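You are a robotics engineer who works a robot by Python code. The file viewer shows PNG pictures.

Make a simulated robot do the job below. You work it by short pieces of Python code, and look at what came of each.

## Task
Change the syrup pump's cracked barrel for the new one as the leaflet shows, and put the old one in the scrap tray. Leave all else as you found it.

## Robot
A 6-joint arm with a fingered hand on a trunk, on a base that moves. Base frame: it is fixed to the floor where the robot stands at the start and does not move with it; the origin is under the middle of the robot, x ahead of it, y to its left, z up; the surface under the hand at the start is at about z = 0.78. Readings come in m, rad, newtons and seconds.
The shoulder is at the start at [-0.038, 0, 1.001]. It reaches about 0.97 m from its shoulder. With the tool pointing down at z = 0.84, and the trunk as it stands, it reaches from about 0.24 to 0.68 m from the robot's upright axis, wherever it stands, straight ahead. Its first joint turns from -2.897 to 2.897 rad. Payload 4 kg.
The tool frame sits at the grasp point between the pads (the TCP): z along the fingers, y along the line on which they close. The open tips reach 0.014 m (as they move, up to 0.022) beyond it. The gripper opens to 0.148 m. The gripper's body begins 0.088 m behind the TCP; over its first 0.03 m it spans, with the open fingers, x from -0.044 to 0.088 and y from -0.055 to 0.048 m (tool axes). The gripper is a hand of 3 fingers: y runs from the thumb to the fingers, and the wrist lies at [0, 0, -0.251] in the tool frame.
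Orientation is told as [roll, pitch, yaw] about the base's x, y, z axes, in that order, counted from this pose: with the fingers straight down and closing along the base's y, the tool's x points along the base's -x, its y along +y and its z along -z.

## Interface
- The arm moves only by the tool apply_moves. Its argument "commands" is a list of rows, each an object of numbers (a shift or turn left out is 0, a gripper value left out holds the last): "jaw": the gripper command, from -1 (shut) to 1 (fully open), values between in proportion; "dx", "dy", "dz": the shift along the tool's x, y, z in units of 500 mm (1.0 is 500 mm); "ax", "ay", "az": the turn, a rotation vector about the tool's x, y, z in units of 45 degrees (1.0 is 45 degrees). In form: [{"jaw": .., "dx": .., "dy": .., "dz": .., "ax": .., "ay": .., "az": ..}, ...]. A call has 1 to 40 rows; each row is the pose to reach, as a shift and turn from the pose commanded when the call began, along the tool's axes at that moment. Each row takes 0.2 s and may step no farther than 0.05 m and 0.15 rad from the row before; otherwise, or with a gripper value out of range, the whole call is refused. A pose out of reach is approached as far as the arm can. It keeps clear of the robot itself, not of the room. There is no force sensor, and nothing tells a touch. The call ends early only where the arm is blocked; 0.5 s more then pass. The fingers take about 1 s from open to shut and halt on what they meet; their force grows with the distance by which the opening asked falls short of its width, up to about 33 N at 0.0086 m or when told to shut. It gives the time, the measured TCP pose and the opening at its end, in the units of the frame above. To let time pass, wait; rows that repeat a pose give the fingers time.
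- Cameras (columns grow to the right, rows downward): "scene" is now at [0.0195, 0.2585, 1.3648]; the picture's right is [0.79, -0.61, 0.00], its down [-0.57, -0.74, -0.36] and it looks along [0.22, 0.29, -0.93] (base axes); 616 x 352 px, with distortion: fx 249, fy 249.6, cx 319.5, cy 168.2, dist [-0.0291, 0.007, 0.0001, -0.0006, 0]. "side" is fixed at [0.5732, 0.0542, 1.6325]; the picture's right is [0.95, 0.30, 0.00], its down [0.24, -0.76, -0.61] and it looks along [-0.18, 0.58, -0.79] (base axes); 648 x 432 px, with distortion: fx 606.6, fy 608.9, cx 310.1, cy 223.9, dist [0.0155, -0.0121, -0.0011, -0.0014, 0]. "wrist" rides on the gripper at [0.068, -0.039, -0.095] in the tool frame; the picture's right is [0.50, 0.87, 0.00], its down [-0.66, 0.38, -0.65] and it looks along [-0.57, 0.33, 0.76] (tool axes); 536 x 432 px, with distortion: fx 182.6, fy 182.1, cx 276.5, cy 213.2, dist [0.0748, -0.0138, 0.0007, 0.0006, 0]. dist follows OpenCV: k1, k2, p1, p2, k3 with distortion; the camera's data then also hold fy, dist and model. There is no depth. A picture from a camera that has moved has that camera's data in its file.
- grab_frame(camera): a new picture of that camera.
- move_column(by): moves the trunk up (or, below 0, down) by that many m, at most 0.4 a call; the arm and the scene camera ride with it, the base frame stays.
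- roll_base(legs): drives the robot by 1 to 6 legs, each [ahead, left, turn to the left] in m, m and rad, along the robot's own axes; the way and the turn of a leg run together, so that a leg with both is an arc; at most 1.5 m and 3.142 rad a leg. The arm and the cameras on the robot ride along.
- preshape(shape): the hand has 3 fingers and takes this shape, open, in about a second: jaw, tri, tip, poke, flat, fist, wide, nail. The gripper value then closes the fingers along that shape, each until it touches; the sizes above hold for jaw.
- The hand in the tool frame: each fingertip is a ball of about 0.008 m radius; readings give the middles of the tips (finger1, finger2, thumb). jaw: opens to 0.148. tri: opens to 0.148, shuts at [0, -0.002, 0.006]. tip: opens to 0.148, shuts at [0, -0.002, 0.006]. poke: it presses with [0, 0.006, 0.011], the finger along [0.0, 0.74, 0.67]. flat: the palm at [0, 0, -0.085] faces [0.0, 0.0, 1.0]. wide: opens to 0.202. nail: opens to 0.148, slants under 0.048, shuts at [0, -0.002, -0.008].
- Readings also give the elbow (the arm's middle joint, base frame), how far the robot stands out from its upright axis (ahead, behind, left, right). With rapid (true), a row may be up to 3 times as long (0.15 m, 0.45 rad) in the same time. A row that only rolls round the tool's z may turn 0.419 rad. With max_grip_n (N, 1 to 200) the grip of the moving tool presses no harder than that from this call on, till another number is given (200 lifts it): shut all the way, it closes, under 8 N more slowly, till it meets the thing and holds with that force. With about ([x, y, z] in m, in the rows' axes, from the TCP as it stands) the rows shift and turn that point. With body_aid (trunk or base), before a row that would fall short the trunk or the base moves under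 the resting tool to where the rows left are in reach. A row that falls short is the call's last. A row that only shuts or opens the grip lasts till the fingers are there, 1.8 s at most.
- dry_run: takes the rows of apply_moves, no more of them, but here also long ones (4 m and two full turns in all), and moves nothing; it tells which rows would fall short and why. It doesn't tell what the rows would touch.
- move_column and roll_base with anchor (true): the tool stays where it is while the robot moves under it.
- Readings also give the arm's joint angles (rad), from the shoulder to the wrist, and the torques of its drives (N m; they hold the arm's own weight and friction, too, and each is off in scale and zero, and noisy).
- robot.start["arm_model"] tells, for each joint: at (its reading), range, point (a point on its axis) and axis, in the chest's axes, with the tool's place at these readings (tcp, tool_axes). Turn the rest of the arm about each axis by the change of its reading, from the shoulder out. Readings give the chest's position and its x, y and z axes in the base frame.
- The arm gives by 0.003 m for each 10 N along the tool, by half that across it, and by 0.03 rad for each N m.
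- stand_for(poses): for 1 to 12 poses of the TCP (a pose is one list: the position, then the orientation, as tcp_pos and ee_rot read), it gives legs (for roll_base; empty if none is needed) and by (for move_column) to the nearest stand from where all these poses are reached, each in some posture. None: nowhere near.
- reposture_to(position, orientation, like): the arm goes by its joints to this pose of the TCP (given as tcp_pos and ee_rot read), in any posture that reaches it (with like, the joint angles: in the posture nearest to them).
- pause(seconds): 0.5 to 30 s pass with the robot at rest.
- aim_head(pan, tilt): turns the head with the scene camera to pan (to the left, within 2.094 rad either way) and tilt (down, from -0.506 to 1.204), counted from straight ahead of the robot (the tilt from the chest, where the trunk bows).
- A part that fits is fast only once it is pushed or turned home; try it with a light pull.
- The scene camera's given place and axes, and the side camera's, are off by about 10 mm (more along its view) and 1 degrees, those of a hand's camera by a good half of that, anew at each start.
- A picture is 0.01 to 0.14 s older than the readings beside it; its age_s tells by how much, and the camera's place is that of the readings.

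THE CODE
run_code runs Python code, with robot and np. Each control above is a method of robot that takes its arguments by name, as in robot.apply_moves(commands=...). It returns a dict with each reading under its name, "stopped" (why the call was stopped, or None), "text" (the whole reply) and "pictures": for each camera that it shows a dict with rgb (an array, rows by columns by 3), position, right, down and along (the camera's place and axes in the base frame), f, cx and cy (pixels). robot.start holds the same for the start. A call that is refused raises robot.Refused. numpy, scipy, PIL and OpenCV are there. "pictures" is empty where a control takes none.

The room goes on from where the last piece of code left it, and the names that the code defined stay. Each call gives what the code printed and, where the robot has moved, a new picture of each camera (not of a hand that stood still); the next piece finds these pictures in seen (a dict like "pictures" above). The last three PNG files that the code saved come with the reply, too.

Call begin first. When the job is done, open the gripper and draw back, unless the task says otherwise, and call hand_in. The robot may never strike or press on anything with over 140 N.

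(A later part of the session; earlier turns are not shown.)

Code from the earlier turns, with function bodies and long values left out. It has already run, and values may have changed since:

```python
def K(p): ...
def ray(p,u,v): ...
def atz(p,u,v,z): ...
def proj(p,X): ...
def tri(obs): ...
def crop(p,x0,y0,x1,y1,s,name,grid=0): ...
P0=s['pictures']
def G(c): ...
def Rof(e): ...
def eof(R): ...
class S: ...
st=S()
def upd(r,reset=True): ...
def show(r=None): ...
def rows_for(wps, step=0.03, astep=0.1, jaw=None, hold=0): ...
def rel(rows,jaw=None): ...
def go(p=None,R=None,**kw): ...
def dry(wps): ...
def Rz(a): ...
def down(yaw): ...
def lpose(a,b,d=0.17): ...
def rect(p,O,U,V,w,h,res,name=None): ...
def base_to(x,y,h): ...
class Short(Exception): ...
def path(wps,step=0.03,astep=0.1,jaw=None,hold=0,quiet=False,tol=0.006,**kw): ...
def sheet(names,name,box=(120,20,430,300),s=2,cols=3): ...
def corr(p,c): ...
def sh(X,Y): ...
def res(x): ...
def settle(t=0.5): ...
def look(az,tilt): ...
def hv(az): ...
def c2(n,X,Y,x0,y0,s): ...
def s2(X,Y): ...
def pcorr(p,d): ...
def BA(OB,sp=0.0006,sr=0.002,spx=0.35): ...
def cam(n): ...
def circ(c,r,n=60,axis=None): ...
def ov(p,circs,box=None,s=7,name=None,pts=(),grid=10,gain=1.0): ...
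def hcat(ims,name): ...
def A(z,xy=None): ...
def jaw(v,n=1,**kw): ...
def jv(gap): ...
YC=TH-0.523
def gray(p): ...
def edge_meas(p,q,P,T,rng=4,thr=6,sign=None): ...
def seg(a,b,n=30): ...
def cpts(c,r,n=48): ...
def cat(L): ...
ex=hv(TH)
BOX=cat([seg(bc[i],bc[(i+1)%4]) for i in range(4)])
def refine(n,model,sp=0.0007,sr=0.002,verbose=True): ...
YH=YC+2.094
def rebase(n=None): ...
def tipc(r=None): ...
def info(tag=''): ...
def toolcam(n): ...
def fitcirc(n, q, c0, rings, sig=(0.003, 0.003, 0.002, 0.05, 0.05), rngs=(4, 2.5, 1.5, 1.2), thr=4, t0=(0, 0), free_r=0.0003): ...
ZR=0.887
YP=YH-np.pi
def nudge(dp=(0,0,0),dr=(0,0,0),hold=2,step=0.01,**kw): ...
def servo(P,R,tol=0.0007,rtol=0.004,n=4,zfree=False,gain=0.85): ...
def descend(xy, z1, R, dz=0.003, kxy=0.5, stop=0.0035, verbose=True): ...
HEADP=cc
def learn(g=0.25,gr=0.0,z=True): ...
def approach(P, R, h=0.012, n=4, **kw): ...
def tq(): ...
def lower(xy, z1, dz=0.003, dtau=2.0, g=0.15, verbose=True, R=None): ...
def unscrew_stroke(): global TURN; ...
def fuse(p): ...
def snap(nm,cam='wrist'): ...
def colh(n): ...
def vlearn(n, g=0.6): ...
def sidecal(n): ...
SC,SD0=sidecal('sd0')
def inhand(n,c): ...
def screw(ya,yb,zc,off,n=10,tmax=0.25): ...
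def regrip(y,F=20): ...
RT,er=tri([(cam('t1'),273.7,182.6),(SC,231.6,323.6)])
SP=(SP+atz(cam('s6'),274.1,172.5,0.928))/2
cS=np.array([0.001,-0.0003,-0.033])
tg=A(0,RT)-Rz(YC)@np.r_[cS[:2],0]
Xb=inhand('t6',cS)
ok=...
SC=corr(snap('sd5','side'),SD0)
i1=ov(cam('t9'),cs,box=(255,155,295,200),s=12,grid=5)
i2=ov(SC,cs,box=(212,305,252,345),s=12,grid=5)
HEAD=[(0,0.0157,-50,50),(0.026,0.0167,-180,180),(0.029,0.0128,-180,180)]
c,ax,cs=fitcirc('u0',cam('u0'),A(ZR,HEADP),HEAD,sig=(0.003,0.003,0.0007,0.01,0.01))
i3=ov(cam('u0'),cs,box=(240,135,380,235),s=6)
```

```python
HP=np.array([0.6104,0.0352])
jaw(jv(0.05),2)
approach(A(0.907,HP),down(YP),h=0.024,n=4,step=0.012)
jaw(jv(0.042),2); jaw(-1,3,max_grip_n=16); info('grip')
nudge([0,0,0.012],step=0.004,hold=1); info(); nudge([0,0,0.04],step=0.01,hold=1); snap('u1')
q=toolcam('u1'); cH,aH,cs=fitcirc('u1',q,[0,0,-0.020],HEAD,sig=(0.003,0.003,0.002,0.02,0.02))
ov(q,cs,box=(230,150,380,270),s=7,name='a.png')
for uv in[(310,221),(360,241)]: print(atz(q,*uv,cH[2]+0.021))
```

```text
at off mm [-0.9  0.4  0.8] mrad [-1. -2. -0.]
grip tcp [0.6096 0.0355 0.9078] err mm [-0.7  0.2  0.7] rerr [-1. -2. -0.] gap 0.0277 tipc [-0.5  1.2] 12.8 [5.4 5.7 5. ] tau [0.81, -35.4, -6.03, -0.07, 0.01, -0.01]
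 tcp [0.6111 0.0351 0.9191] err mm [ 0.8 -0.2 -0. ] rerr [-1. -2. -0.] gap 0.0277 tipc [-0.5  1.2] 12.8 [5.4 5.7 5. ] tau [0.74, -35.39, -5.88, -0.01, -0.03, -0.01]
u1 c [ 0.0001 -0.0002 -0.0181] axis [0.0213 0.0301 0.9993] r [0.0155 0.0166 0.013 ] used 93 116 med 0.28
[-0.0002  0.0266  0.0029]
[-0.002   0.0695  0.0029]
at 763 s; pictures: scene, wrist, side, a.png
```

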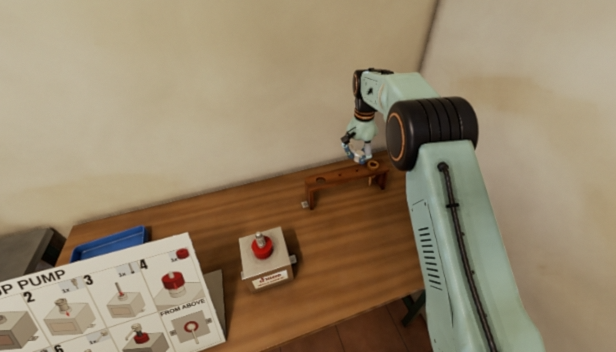

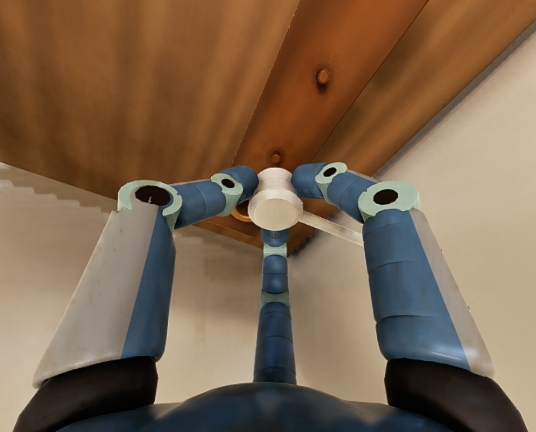

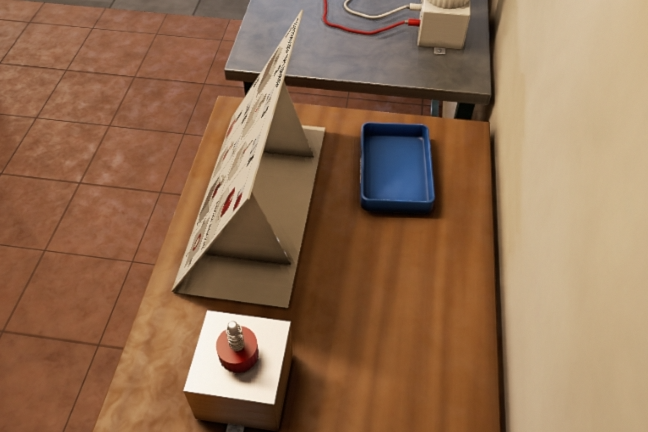

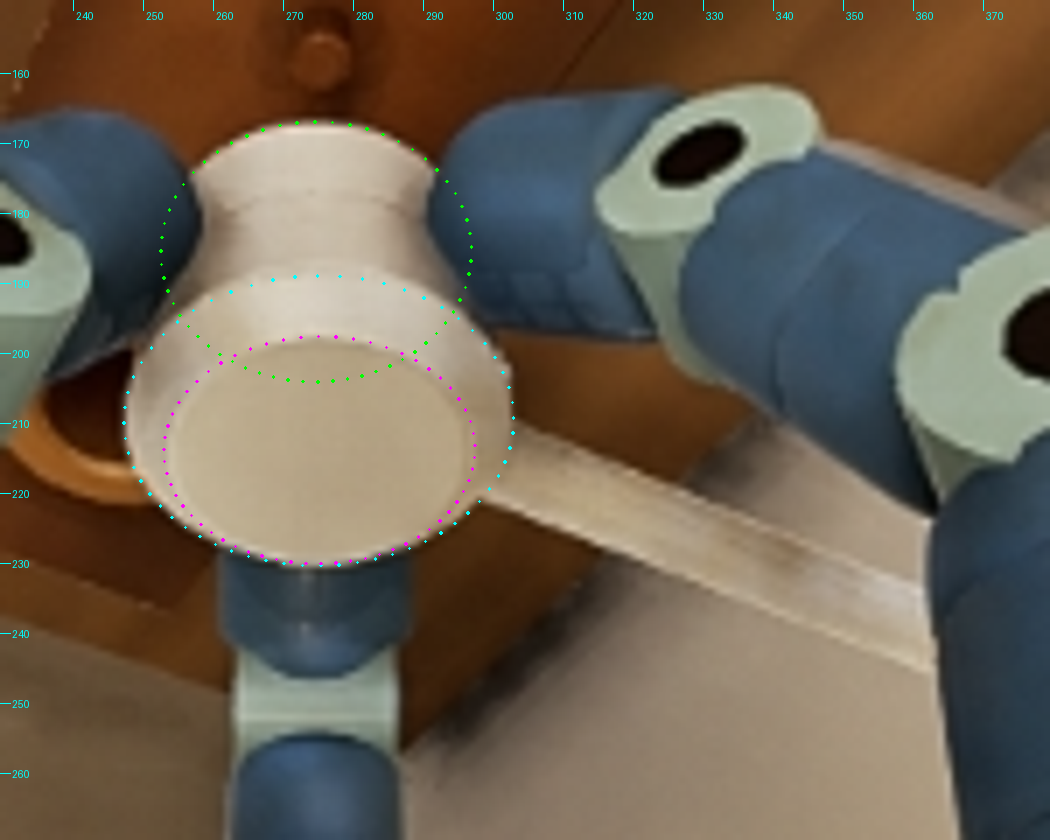

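```python
cH,aH,cs=fitcirc('u1',q,[0,0,-0.020],HEAD,sig=(0.003,0.003,0.001,0.005,0.005))
RT=np.array([0.3701,0.3688,0.963])
YH2=YH-0.02
go(A(1.03,HP),quiet=True)
path([([0.56,0.08,1.04],down(YP)),([0.50,0.15,1.04],down(0.0)),([0.44,0.27,1.04],down(1.4))],astep=0.1,quiet=True)
tg=A(0,RT)-Rz(YH2)@np.r_[cH[:2],0]
go(A(1.03,tg),down(YH2),quiet=True,hold=1); learn(0,0.4); vlearn('t',0.6)
for z in(1.015,1.0,0.993,0.988):
    go(A(z,tg),down(YH2),quiet=True,hold=1,step=0.008); vlearn('u2',0.4)
SC=corr(snap('sd6','side'),SD0); Xb=inhand('u2',cH); print(Xb,RT)
cs=[(Xb,0.016),(Xb+[0,0,0.026],0.0167),(RT-[0,0,0.0015],0.006)]
sp=[Xb+[0,0,0.021]-ex*r for r in(0.025,0.04,0.06,0.08,0.09)]
hcat([ov(cam('u2'),cs,box=(235,140,375,260),s=7,pts=sp),ov(SC,cs,box=(150,285,260,365),s=9,pts=sp)],'a.png')
```

```text
u1 c [ 0.0005  0.0002 -0.0182] axis [0.0041 0.0086 1.    ] r [0.0158 0.0165 0.0127] used 95 116 med 0.37
  box says off mm [-1.  -2.1 -1. ]
  box says off mm [-0.2 -0.1  0.8]
  box says off mm [ 0.7 -0.   0.2]
  box says off mm [ 0.3 -0.1  0. ]
  box says off mm [-0.1 -0.7  0.6]
[0.3701 0.3681 0.9705] [0.3701 0.3688 0.963 ]
at 776 s; pictures: scene, wrist, side, a.png
```

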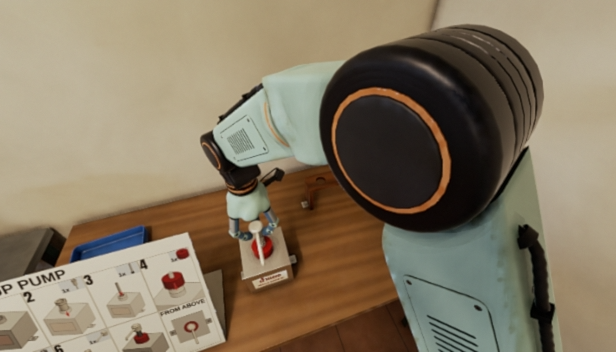

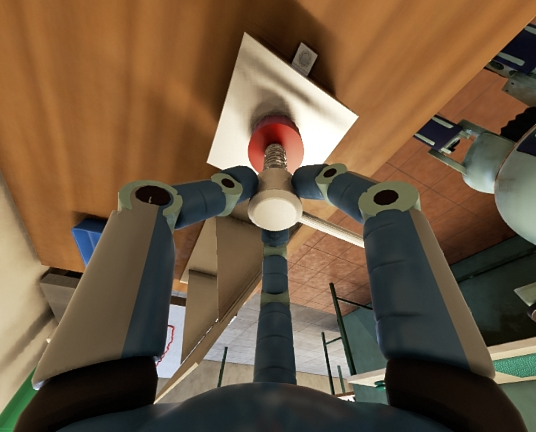

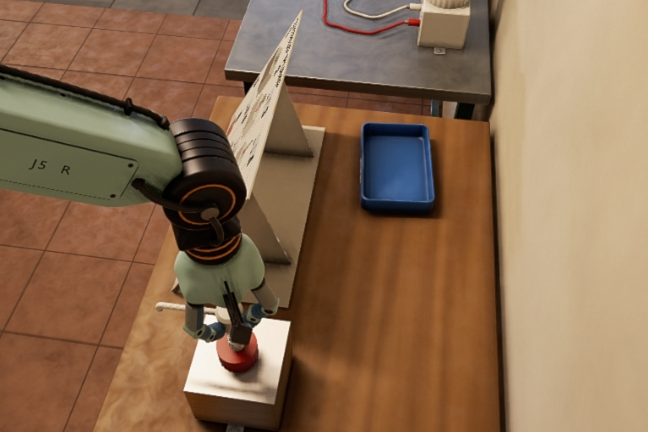

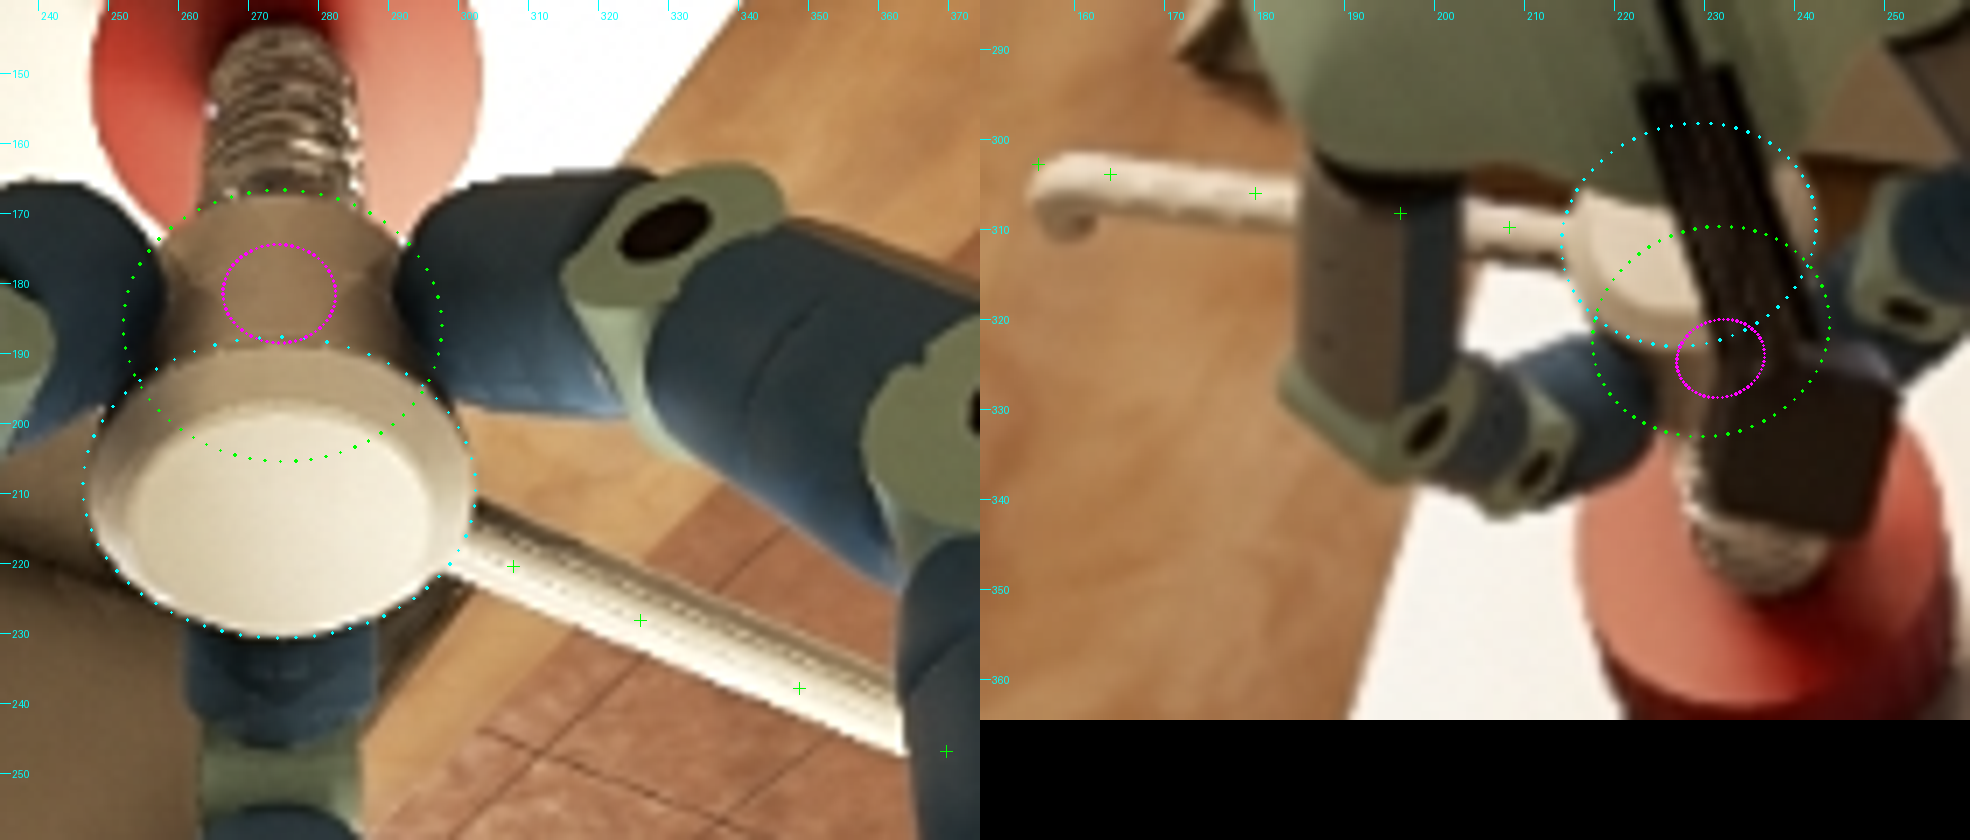

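```python
ok=lower(tg,0.962,dz=0.0017,g=0.05,dtau=1.6)
snap('u3'); refine('u3',BOX); q=toolcam('u3'); c,a,cs=fitcirc('u3',q,cH,HEAD,sig=(0.003,0.003,0.001,0.01,0.01)); print(inhand('u3',c))
ov(cam('u3'),[(A(0.951),0.016),(A(0.977),0.0167),(A(0.9094),0.027)],box=(225,120,335,245),s=7,name='a.png');
```

```text
z 0.9869 off [0.1 0.8 0.3] tipz [4.6 4.2 5. ] tau [ -1.01 -24.71  -5.3   -0.1   -0.09]
  z 0.9858 off [-0.8  1.2  0.9] tipz [5.4 4.2 5. ] tau [ -0.89 -25.    -5.24  -0.07  -0.06]
  z 0.9842 off [-1.  -0.9  1. ] tipz [5.4 4.2 5. ] tau [ -0.98 -25.27  -5.29  -0.05  -0.01]
  z 0.9829 off [-0.9 -1.2  1.4] tipz [5.4 5.6 5. ] tau [ -0.92 -25.15  -4.99  -0.05  -0.06]
  z 0.9798 off [-0.3  0.7  0. ] tipz [5.4 5.4 5. ] tau [ -1.37 -23.77  -5.11  -0.02  -0.11]
  z 0.9794 off [-0.8  0.4  1.3] tipz [5.4 5.1 5. ] tau [ -1.12 -23.08  -4.51  -0.01  -0.1 ]
  contact
u3 used 95 of 120 med px 0.19368828217500897 corr mm/mrad [ 0.2678 -0.5162  0.6897  0.6251  0.0475  0.3464] -> tcp [0.3705 0.3684 0.9798] tilt [-0.0034 -0.0051  1.6986]
u3 c [ 0.0005 -0.     -0.0178] axis [-0.011   0.0007  0.9999] r [0.0157 0.0165 0.0128] used 102 116 med 0.25
[0.3705 0.369  0.9619]
at 779 s; pictures: scene, wrist, side, a.png
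```

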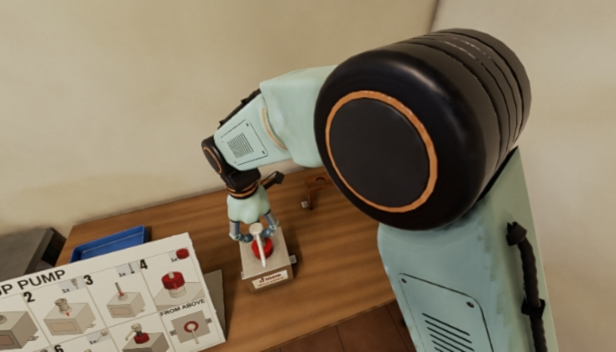

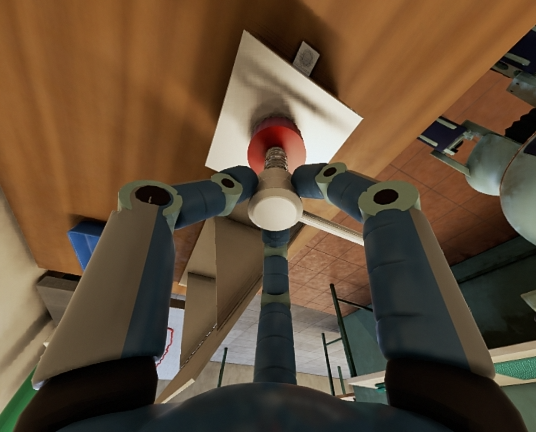

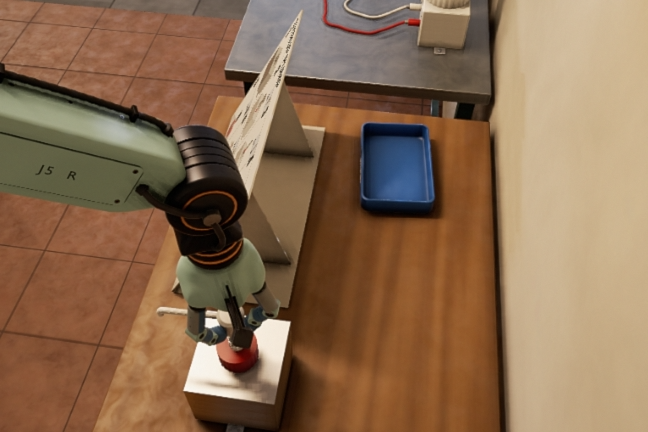

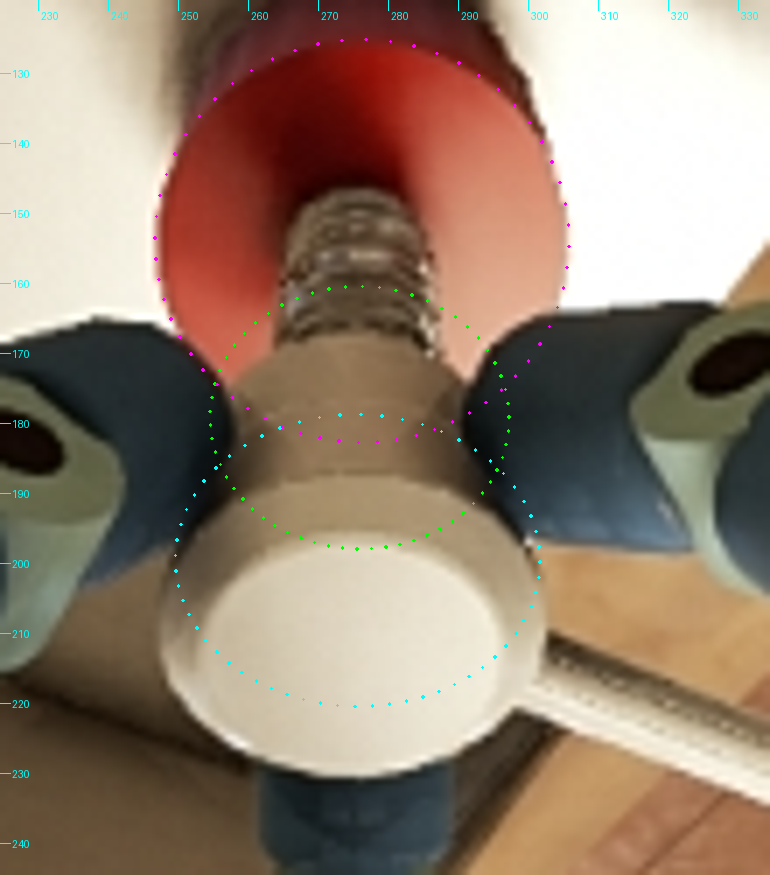

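```python
go(A(0.992,tg),hold=1,quiet=True,step=0.005); snap('u4'); refine('u4',BOX)
i0=[ov(toolcam(n),[],box=(240,155,310,240),s=8,grid=5) for n in('u2','u3','u4')]; hcat(i0,'a.png')
go(A(1.0,tg),hold=1,quiet=True)
Y2=YH2-1.45
go(A(1.0,RT),down(Y2),hold=1,quiet=True); snap('u5'); refine('u5',BOX); SC=corr(snap('sd7','side'),SD0)
c5,a5,cs5=fitcirc('u5',toolcam('u5'),cH,HEAD,sig=(0.003,0.003,0.002,0.02,0.02))
Xb=inhand('u5',c5); Xt=inhand('u5',c5+a5*0.026)
cs=[(Xb,0.016),(Xt,0.0167),(inhand('u5',c5+a5*0.029),0.0128)]
hcat([ov(cam('u5'),cs,box=(240,155,310,240),s=8,grid=5),ov(SC,cs,box=(200,280,260,345),s=12,grid=5)],'b.png')
```

```text
u4 used 84 of 120 med px 0.08222381728408464 corr mm/mrad [ 0.3334 -0.418  -0.1409 -0.2539 -0.2813  0.3197] -> tcp [0.3708 0.3679 0.9922] tilt [-0.0006  0.0042  1.6977]
u5 used 85 of 120 med px 0.10173320870695853 corr mm/mrad [ 0.9063  0.6434 -0.9747  0.6869  0.1069 -0.2067] -> tcp [0.37   0.3697 0.9994] tilt [-0.0022  0.0027  0.2481]
u5 c [ 0.0008 -0.0001 -0.0184] axis [-0.0157  0.0115  0.9998] r [0.0156 0.0166 0.0127] used 104 116 med 0.28
at 785 s; pictures: scene, wrist, side, a.png, b.png
```

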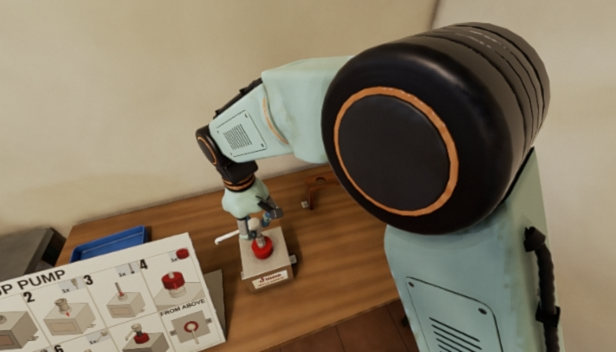

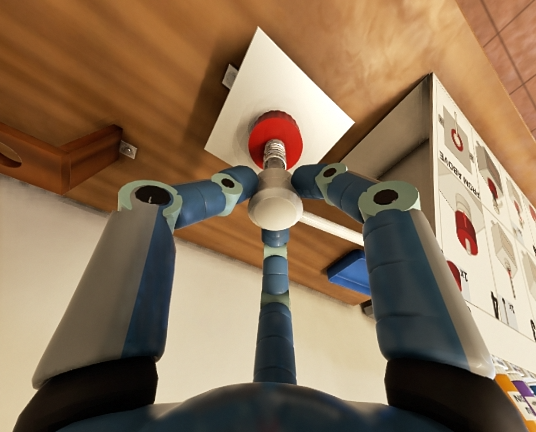

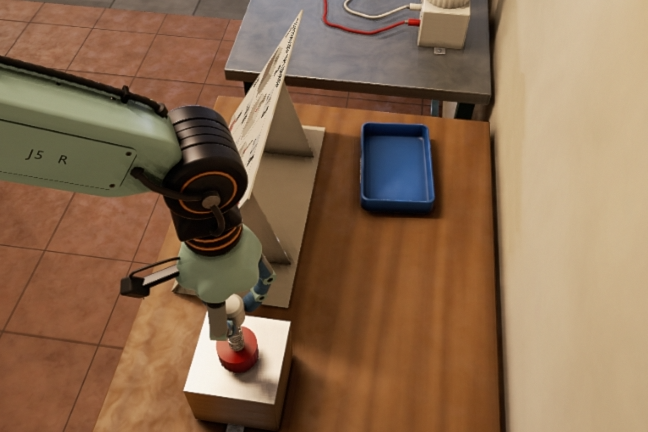

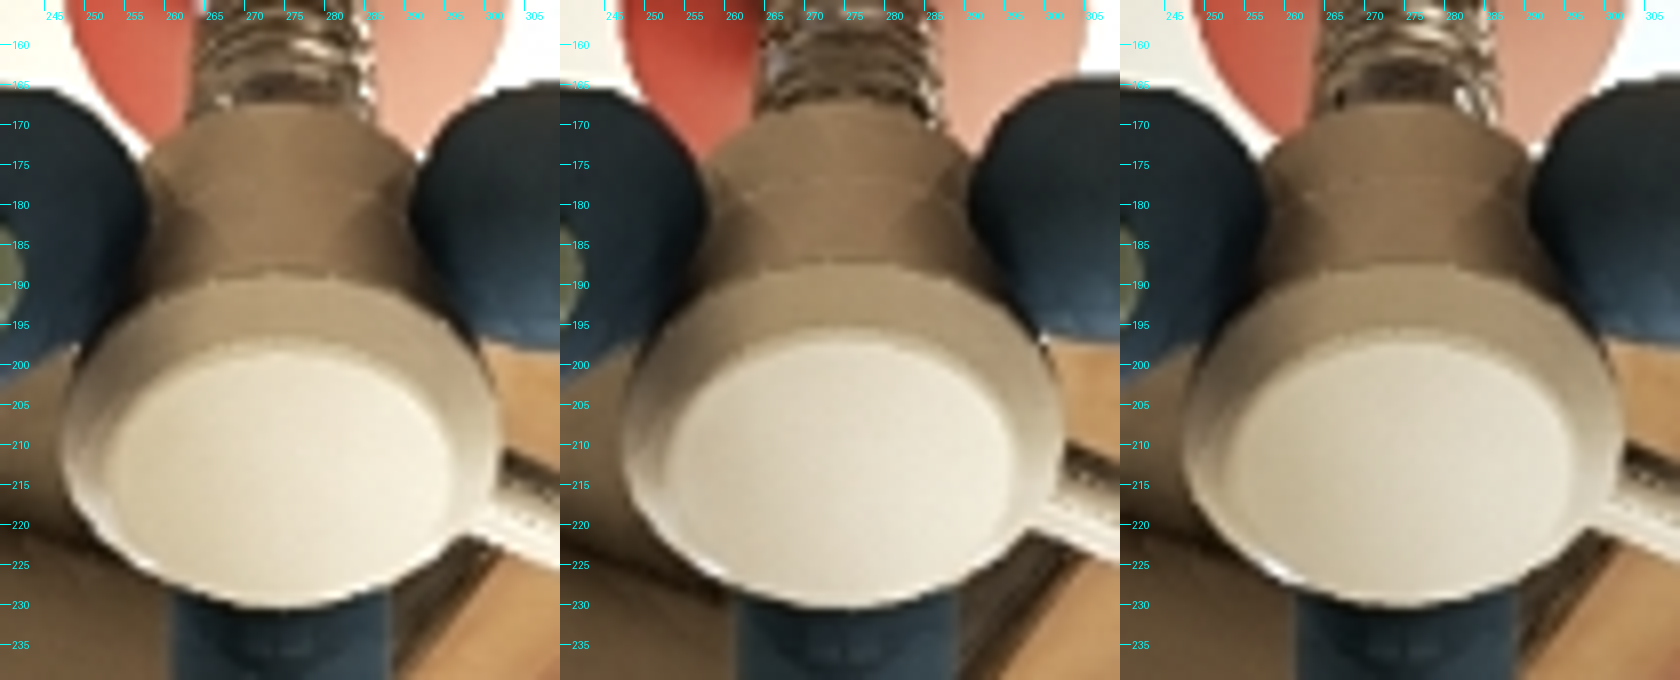

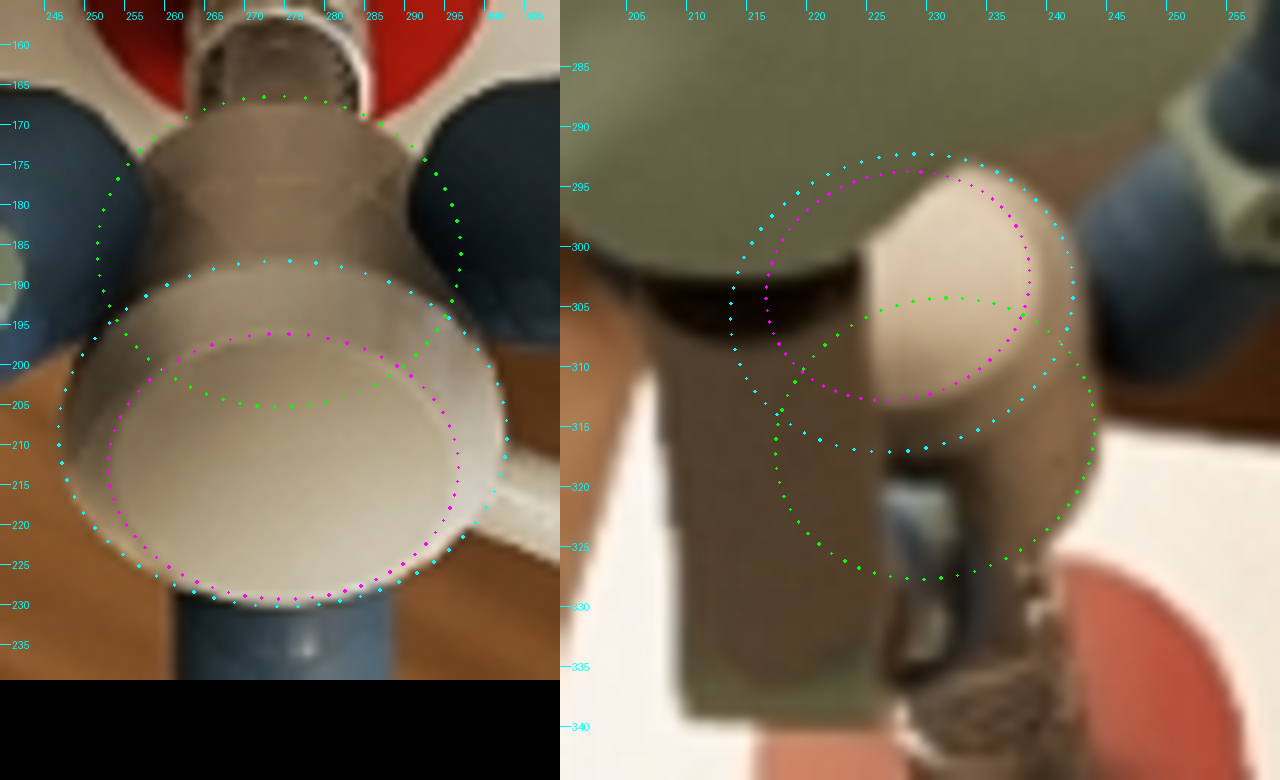

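```python
cH=np.array([0.0012,0.0002,-0.0195])
tg=A(0,RT)-Rz(YH2)@np.r_[cH[:2],0]
go(A(1.0,tg),down(YH2),hold=1,quiet=True); learn(0,0.3); vlearn('t',0.4)
for z in(0.993,0.988,0.985):
    go(A(z,tg),down(YH2),quiet=True,hold=1,step=0.008); vlearn('u6',0.35)
t0=tq()
for z in np.arange(0.983,0.965,-0.0015):
    go(A(z,tg),quiet=True,hold=1,tol=0.02); t=tq(); snap('u7'); x=refine('u7',BOX,verbose=False)
    F=(t[1]-t0[1])/0.5
    print(round(z,4),'box',x,'off',np.round((x-st.cp)*1000,1),'F',round(F,1),t[[0,1,3,4,5]])
    if F>9: break
ov(cam('u7'),[(A(0.951),0.016),(A(0.977),0.0167),(A(0.9094),0.027)],box=(225,120,335,245),s=7,name='a.png');
```

```text
box says off mm [ 0.6 -0.1  0.5]
  box says off mm [ 0.2 -0.3 -0.1]
  box says off mm [ 0.1 -0.7  0.3]
  box says off mm [-0.8 -0.6  0.5]
0.983 box [0.3708 0.3672 0.9826] off [ 0.3 -0.5 -0.4] F -0.5 [ -1.06 -25.19  -5.16  -0.05  -0.08]
0.9815 box [0.3706 0.3674 0.9812] off [ 0.1 -0.3 -0.3] F 0.7 [ -0.98 -24.59  -5.07  -0.07  -0.07]
0.98 box [0.3705 0.3673 0.9807] off [ 0.1 -0.3  0.7] F 2.5 [ -0.87 -23.68  -4.55  -0.07  -0.06]
0.9785 box [0.371  0.3673 0.9792] off [ 0.5 -0.3  0.7] F 3.7 [ -0.95 -23.06  -4.57  -0.09  -0.09]
0.977 box [0.371  0.3673 0.9779] off [ 0.6 -0.3  0.9] F 4.2 [ -0.94 -22.81  -4.51  -0.06  -0.04]
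0.9755 box [0.3708 0.3672 0.9767] off [ 0.4 -0.4  1.2] F 6.2 [ -0.94 -21.83  -4.06  -0.05  -0.07]
0.974 box [0.3706 0.3677 0.9759] off [0.2 0.1 1.9] F 6.7 [ -0.74 -21.57  -3.85  -0.01  -0.18]
0.9725 box [0.3708 0.3681 0.9751] off [0.3 0.4 2.6] F 10.3 [ -0.97 -19.77  -3.58   0.03  -0.27]
at 798 s; pictures: scene, wrist, side, a.png
```

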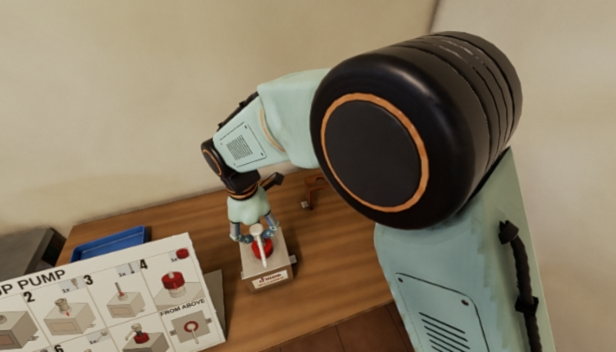

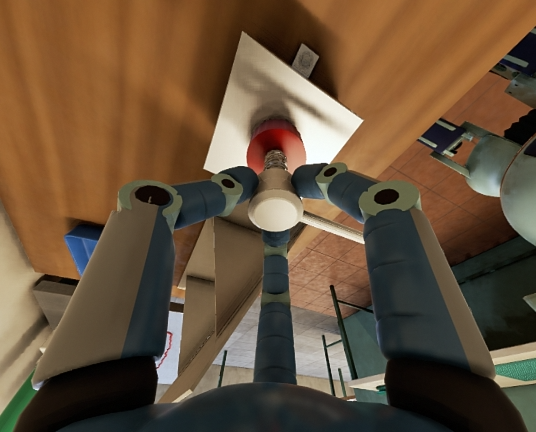

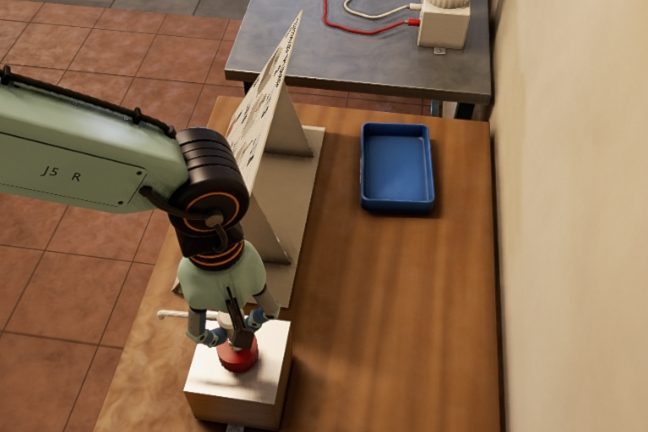

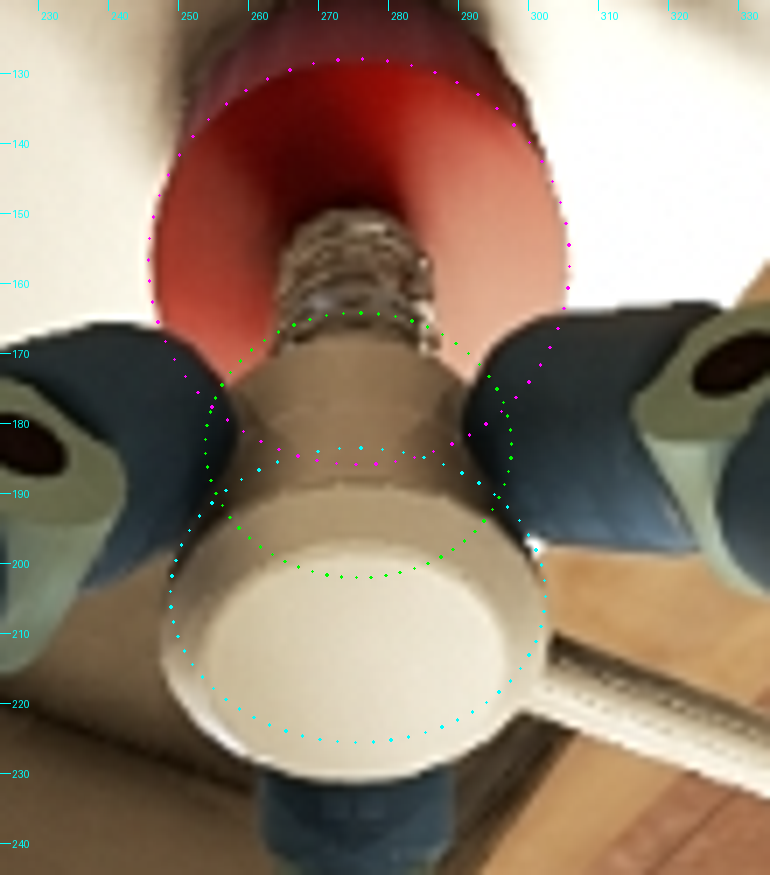

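```python
nudge([0,0,0.002],hold=1); info()
jaw(jv(0.038),2); jaw(jv(0.06),2); info()
go(A(1.003),hold=1,quiet=True,step=0.01); snap('u8'); refine('u8',BOX)
c,a,cs=fitcirc('u8',cam('u8'),A(0.954),HEAD,sig=(0.002,0.002,0.003,0.03,0.03))
refine('h0',BOX); fitcirc('h0',cam('h0'),A(0.951),HEAD,sig=(0.002,0.002,0.003,0.03,0.03))
m=[(A(0.951),0.016),(A(0.977),0.0167),(A(0.9094),0.027)]
hcat([ov(cam(n),m,box=(235,110,375,230),s=6) for n in('h0','u8')],'a.png')
```

```text
tcp [0.3694 0.3676 0.9761] err mm [-1.1 -0.   1.6] rerr [-5. -1. -1.] gap 0.0292 tipc [-0.4  1.3] 12.6 [5.  5.3 5.3] tau [-1.03, -22.26, -4.3, 0.03, -0.16, 0.03]
 tcp [0.3706 0.3688 0.9745] err mm [ 0.1  1.2 -0. ] rerr [-3. -2. -1.] gap 0.0611 tipc [-0.   0.1] 30.2 [6.  5.8 5.1] tau [-0.97, -24.89, -5.11, -0.07, -0.05, -0.01]
u8 used 97 of 120 med px 0.1131943640680869 corr mm/mrad [-0.5904 -0.5552  1.0135 -0.1875  0.3947  0.2404] -> tcp [0.3688 0.3697 1.0026] tilt [-0.0023  0.0041  1.6963]
u8 c [0.3701 0.369  0.9561] axis [-0.0188  0.0052  0.9998] r [0.0158 0.0168 0.0128] used 90 116 med 0.22
h0 used 94 of 120 med px 0.08325915100316489 corr mm/mrad [-0.0997 -0.2893  0.5648 -0.0573  0.148  -0.4322] -> tcp [0.369  0.3679 1.0051] tilt [0.0027 0.0041 1.7143]
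h0 c [0.3697 0.3687 0.9521] axis [-0.0017  0.0196  0.9998] r [0.0158 0.0167 0.0129] used 87 116 med 0.15
at 802 s; pictures: scene, wrist, side, a.png
```

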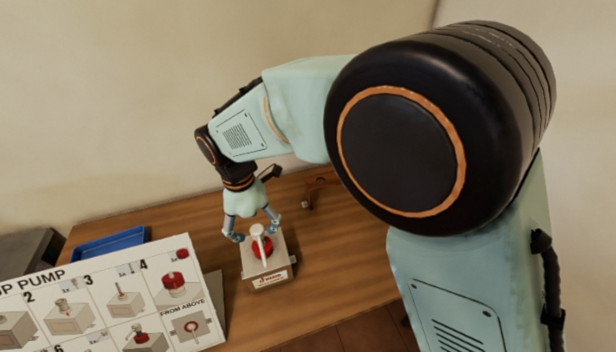

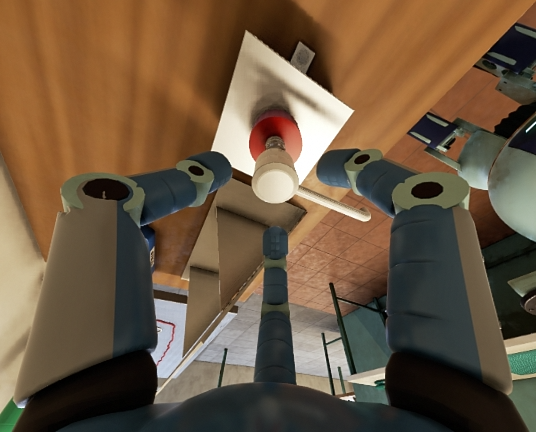

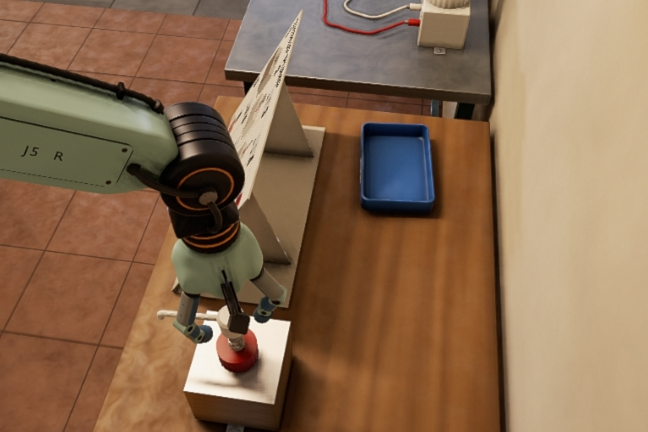

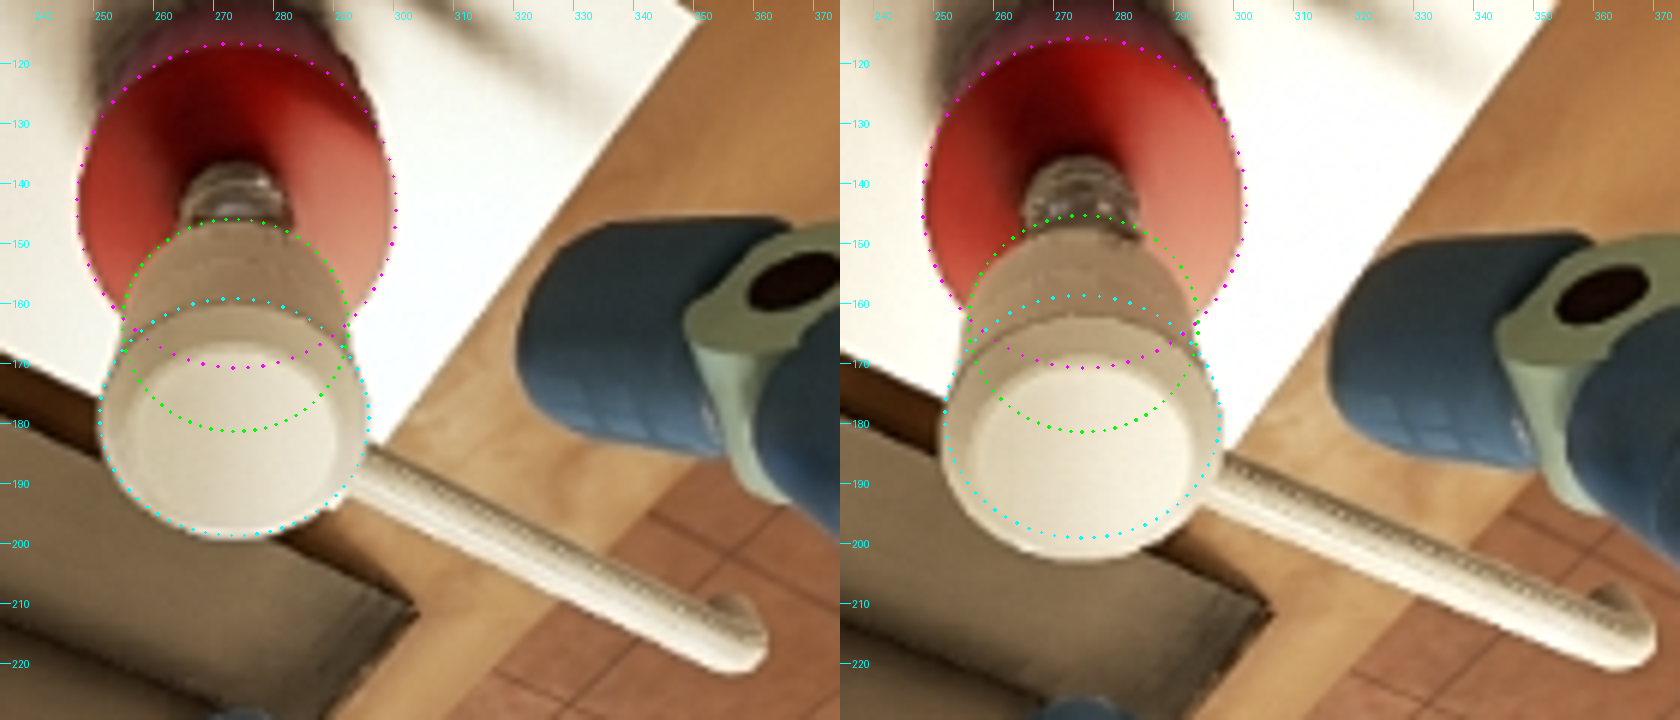

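```python
go(A(1.015,RT),hold=1,quiet=True); jaw(jv(0.004),3); info()
for z in(1.01,1.005):
    go(A(z,RT),quiet=True,hold=1,step=0.008); vlearn('u9',0.35)
t0=tq(); LOG=[]
for z in np.arange(1.002,0.980,-0.0013):
    go(A(z,RT),quiet=True,hold=1,tol=0.02); t=tq(); snap('u9'); x=refine('u9',BOX,verbose=False)
    F=(t[1]-t0[1])/0.5
    print(round(z,4),'box',x,'F',round(F,1),t[[0,1,3,4,5]],np.round(tipc()[2]*1000,1),st.r['finger_gap'])
    if F>22: break
ov(cam('u9'),m,box=(215,110,375,240),s=6,name='a.png');
```

```text
tcp [0.3689 0.3705 1.0145] err mm [-1.2  1.7 -0.5] rerr [-3. -2. -1.] gap 0.0049 tipc [-0.1  0.3] 2.3 [5.3 5.8 6.8] tau [-0.87, -24.35, -5.51, -0.06, -0.06, 0.0]
  box says off mm [-0.   1.1 -0.7]
  box says off mm [ 1.   1.  -1.2]
1.002 box [0.3703 0.3693 1.0028] F 3.3 [ -1.01 -23.24  -5.37  -0.07   0.07] [5.3 5.8 6.8] 0.0049
1.0007 box [0.3705 0.3694 1.0025] F 2.9 [ -0.95 -23.43  -4.41  -0.03   0.  ] [5.3 5.8 6.8] 0.0048
0.9994 box [0.3705 0.3684 1.0022] F 10.3 [ -0.69 -19.74  -3.34  -0.06   0.14] [5.3 5.8 6.8] 0.0036
0.9981 box [0.3703 0.3685 1.0024] F 12.0 [ -0.54 -18.87  -3.22  -0.15   0.04] [6.1 6.6 6.8] 0.0031
0.9968 box [0.3706 0.3688 1.0015] F 16.4 [ -0.57 -16.67  -2.07  -0.1    0.18] [6.4 6.  6.8] 0.004
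0.9955 box [0.3703 0.369  0.999 ] F 11.6 [ -0.74 -19.08  -3.08  -0.17   0.03] [5.6 5.8 6.6] 0.0048
0.9942 box [0.3698 0.3687 0.9977] F 14.6 [ -0.76 -17.57  -2.79  -0.16   0.13] [5.1 6.5 6.5] 0.0033
0.9929 box [0.3704 0.3689 0.9968] F 14.8 [ -0.87 -17.48  -2.07  -0.14   0.08] [5.1 6.  5.6] 0.0048
0.9916 box [0.3707 0.3683 0.997 ] F 22.1 [ -0.43 -13.85  -1.    -0.12   0.37] [5.1 6.6 5.9] 0.0041
at 814 s; pictures: scene, wrist, side, a.png
```

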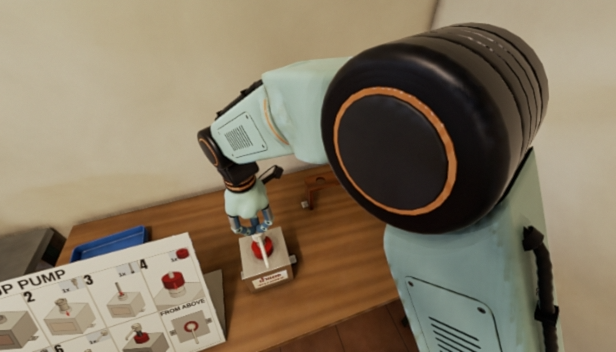

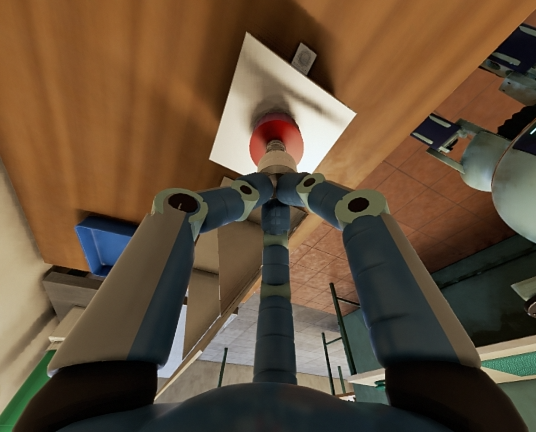

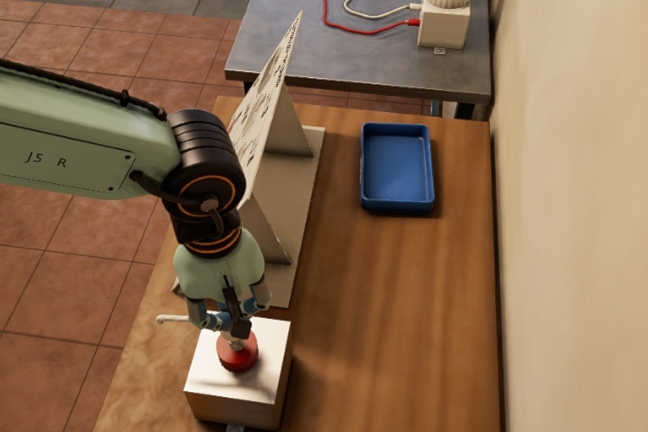

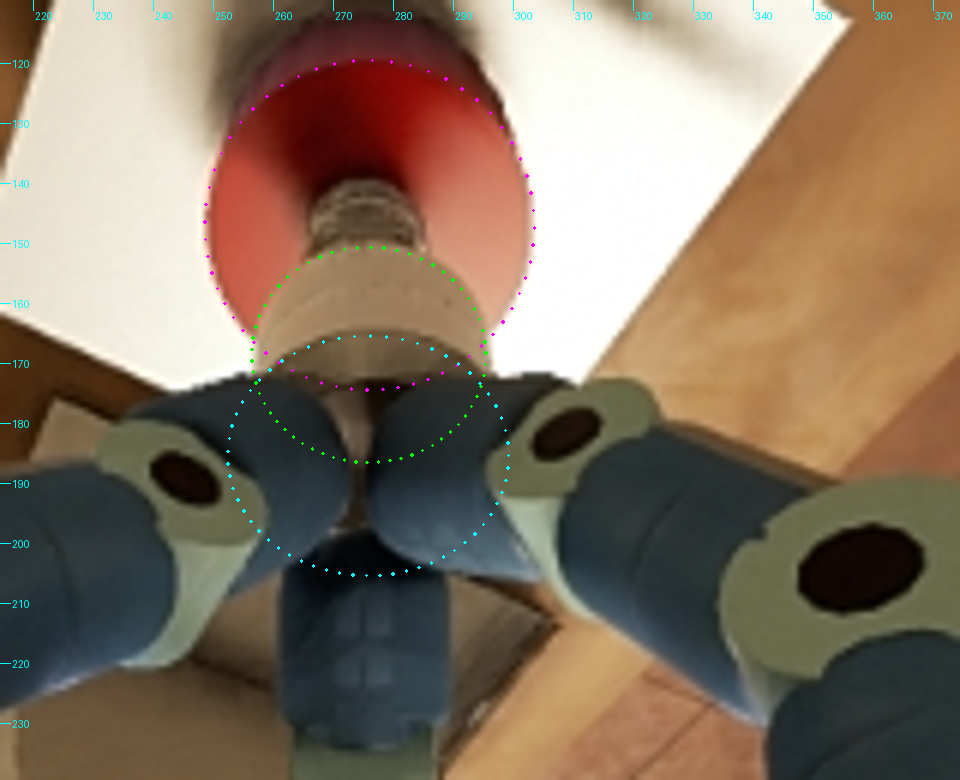

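```python
go(A(z-0.0013,RT),quiet=True,hold=1,tol=0.02); t=tq(); snap('u9'); x=refine('u9',BOX,verbose=False); print(x,(t[1]-t0[1])/0.5)
go(A(1.015,RT),hold=1,quiet=True,step=0.006,tol=0.02); jaw(jv(0.066),2)
go(A(1.005),down(YH),hold=1,quiet=True); snap('v0'); refine('v0',BOX)
c,a,cs=fitcirc('v0',cam('v0'),A(0.952),HEAD,sig=(0.002,0.002,0.003,0.03,0.03))
sp=[A(0.972)-ex*r for r in(0.025,0.04,0.06,0.08,0.09)]
hcat([ov(cam(n),m,box=(235,110,385,240),s=6,pts=sp) for n in('h0','v0')],'a.png')
SC=corr(snap('sd8','side'),SD0)
hcat([ov(corr(P0['side'],SD0),[],box=(150,290,270,380),s=7,pts=sp),ov(SC,[],box=(150,290,270,380),s=7,pts=sp)],'b.png')
```

```text
[0.3705 0.3682 0.9967] 21.6
v0 used 97 of 120 med px 0.09736606994576018 corr mm/mrad [ 0.0742 -0.4084 -0.1367 -0.3611 -0.0552  0.2466] -> tcp [0.3701 0.3695 1.005 ] tilt [ 0.006  -0.0005  1.7209]
v0 c [0.3705 0.3682 0.9526] axis [-0.0268  0.0158  0.9995] r [0.0156 0.0166 0.0136] used 85 116 med 0.17
at 817 s; pictures: scene, wrist, side, a.png, b.png
```

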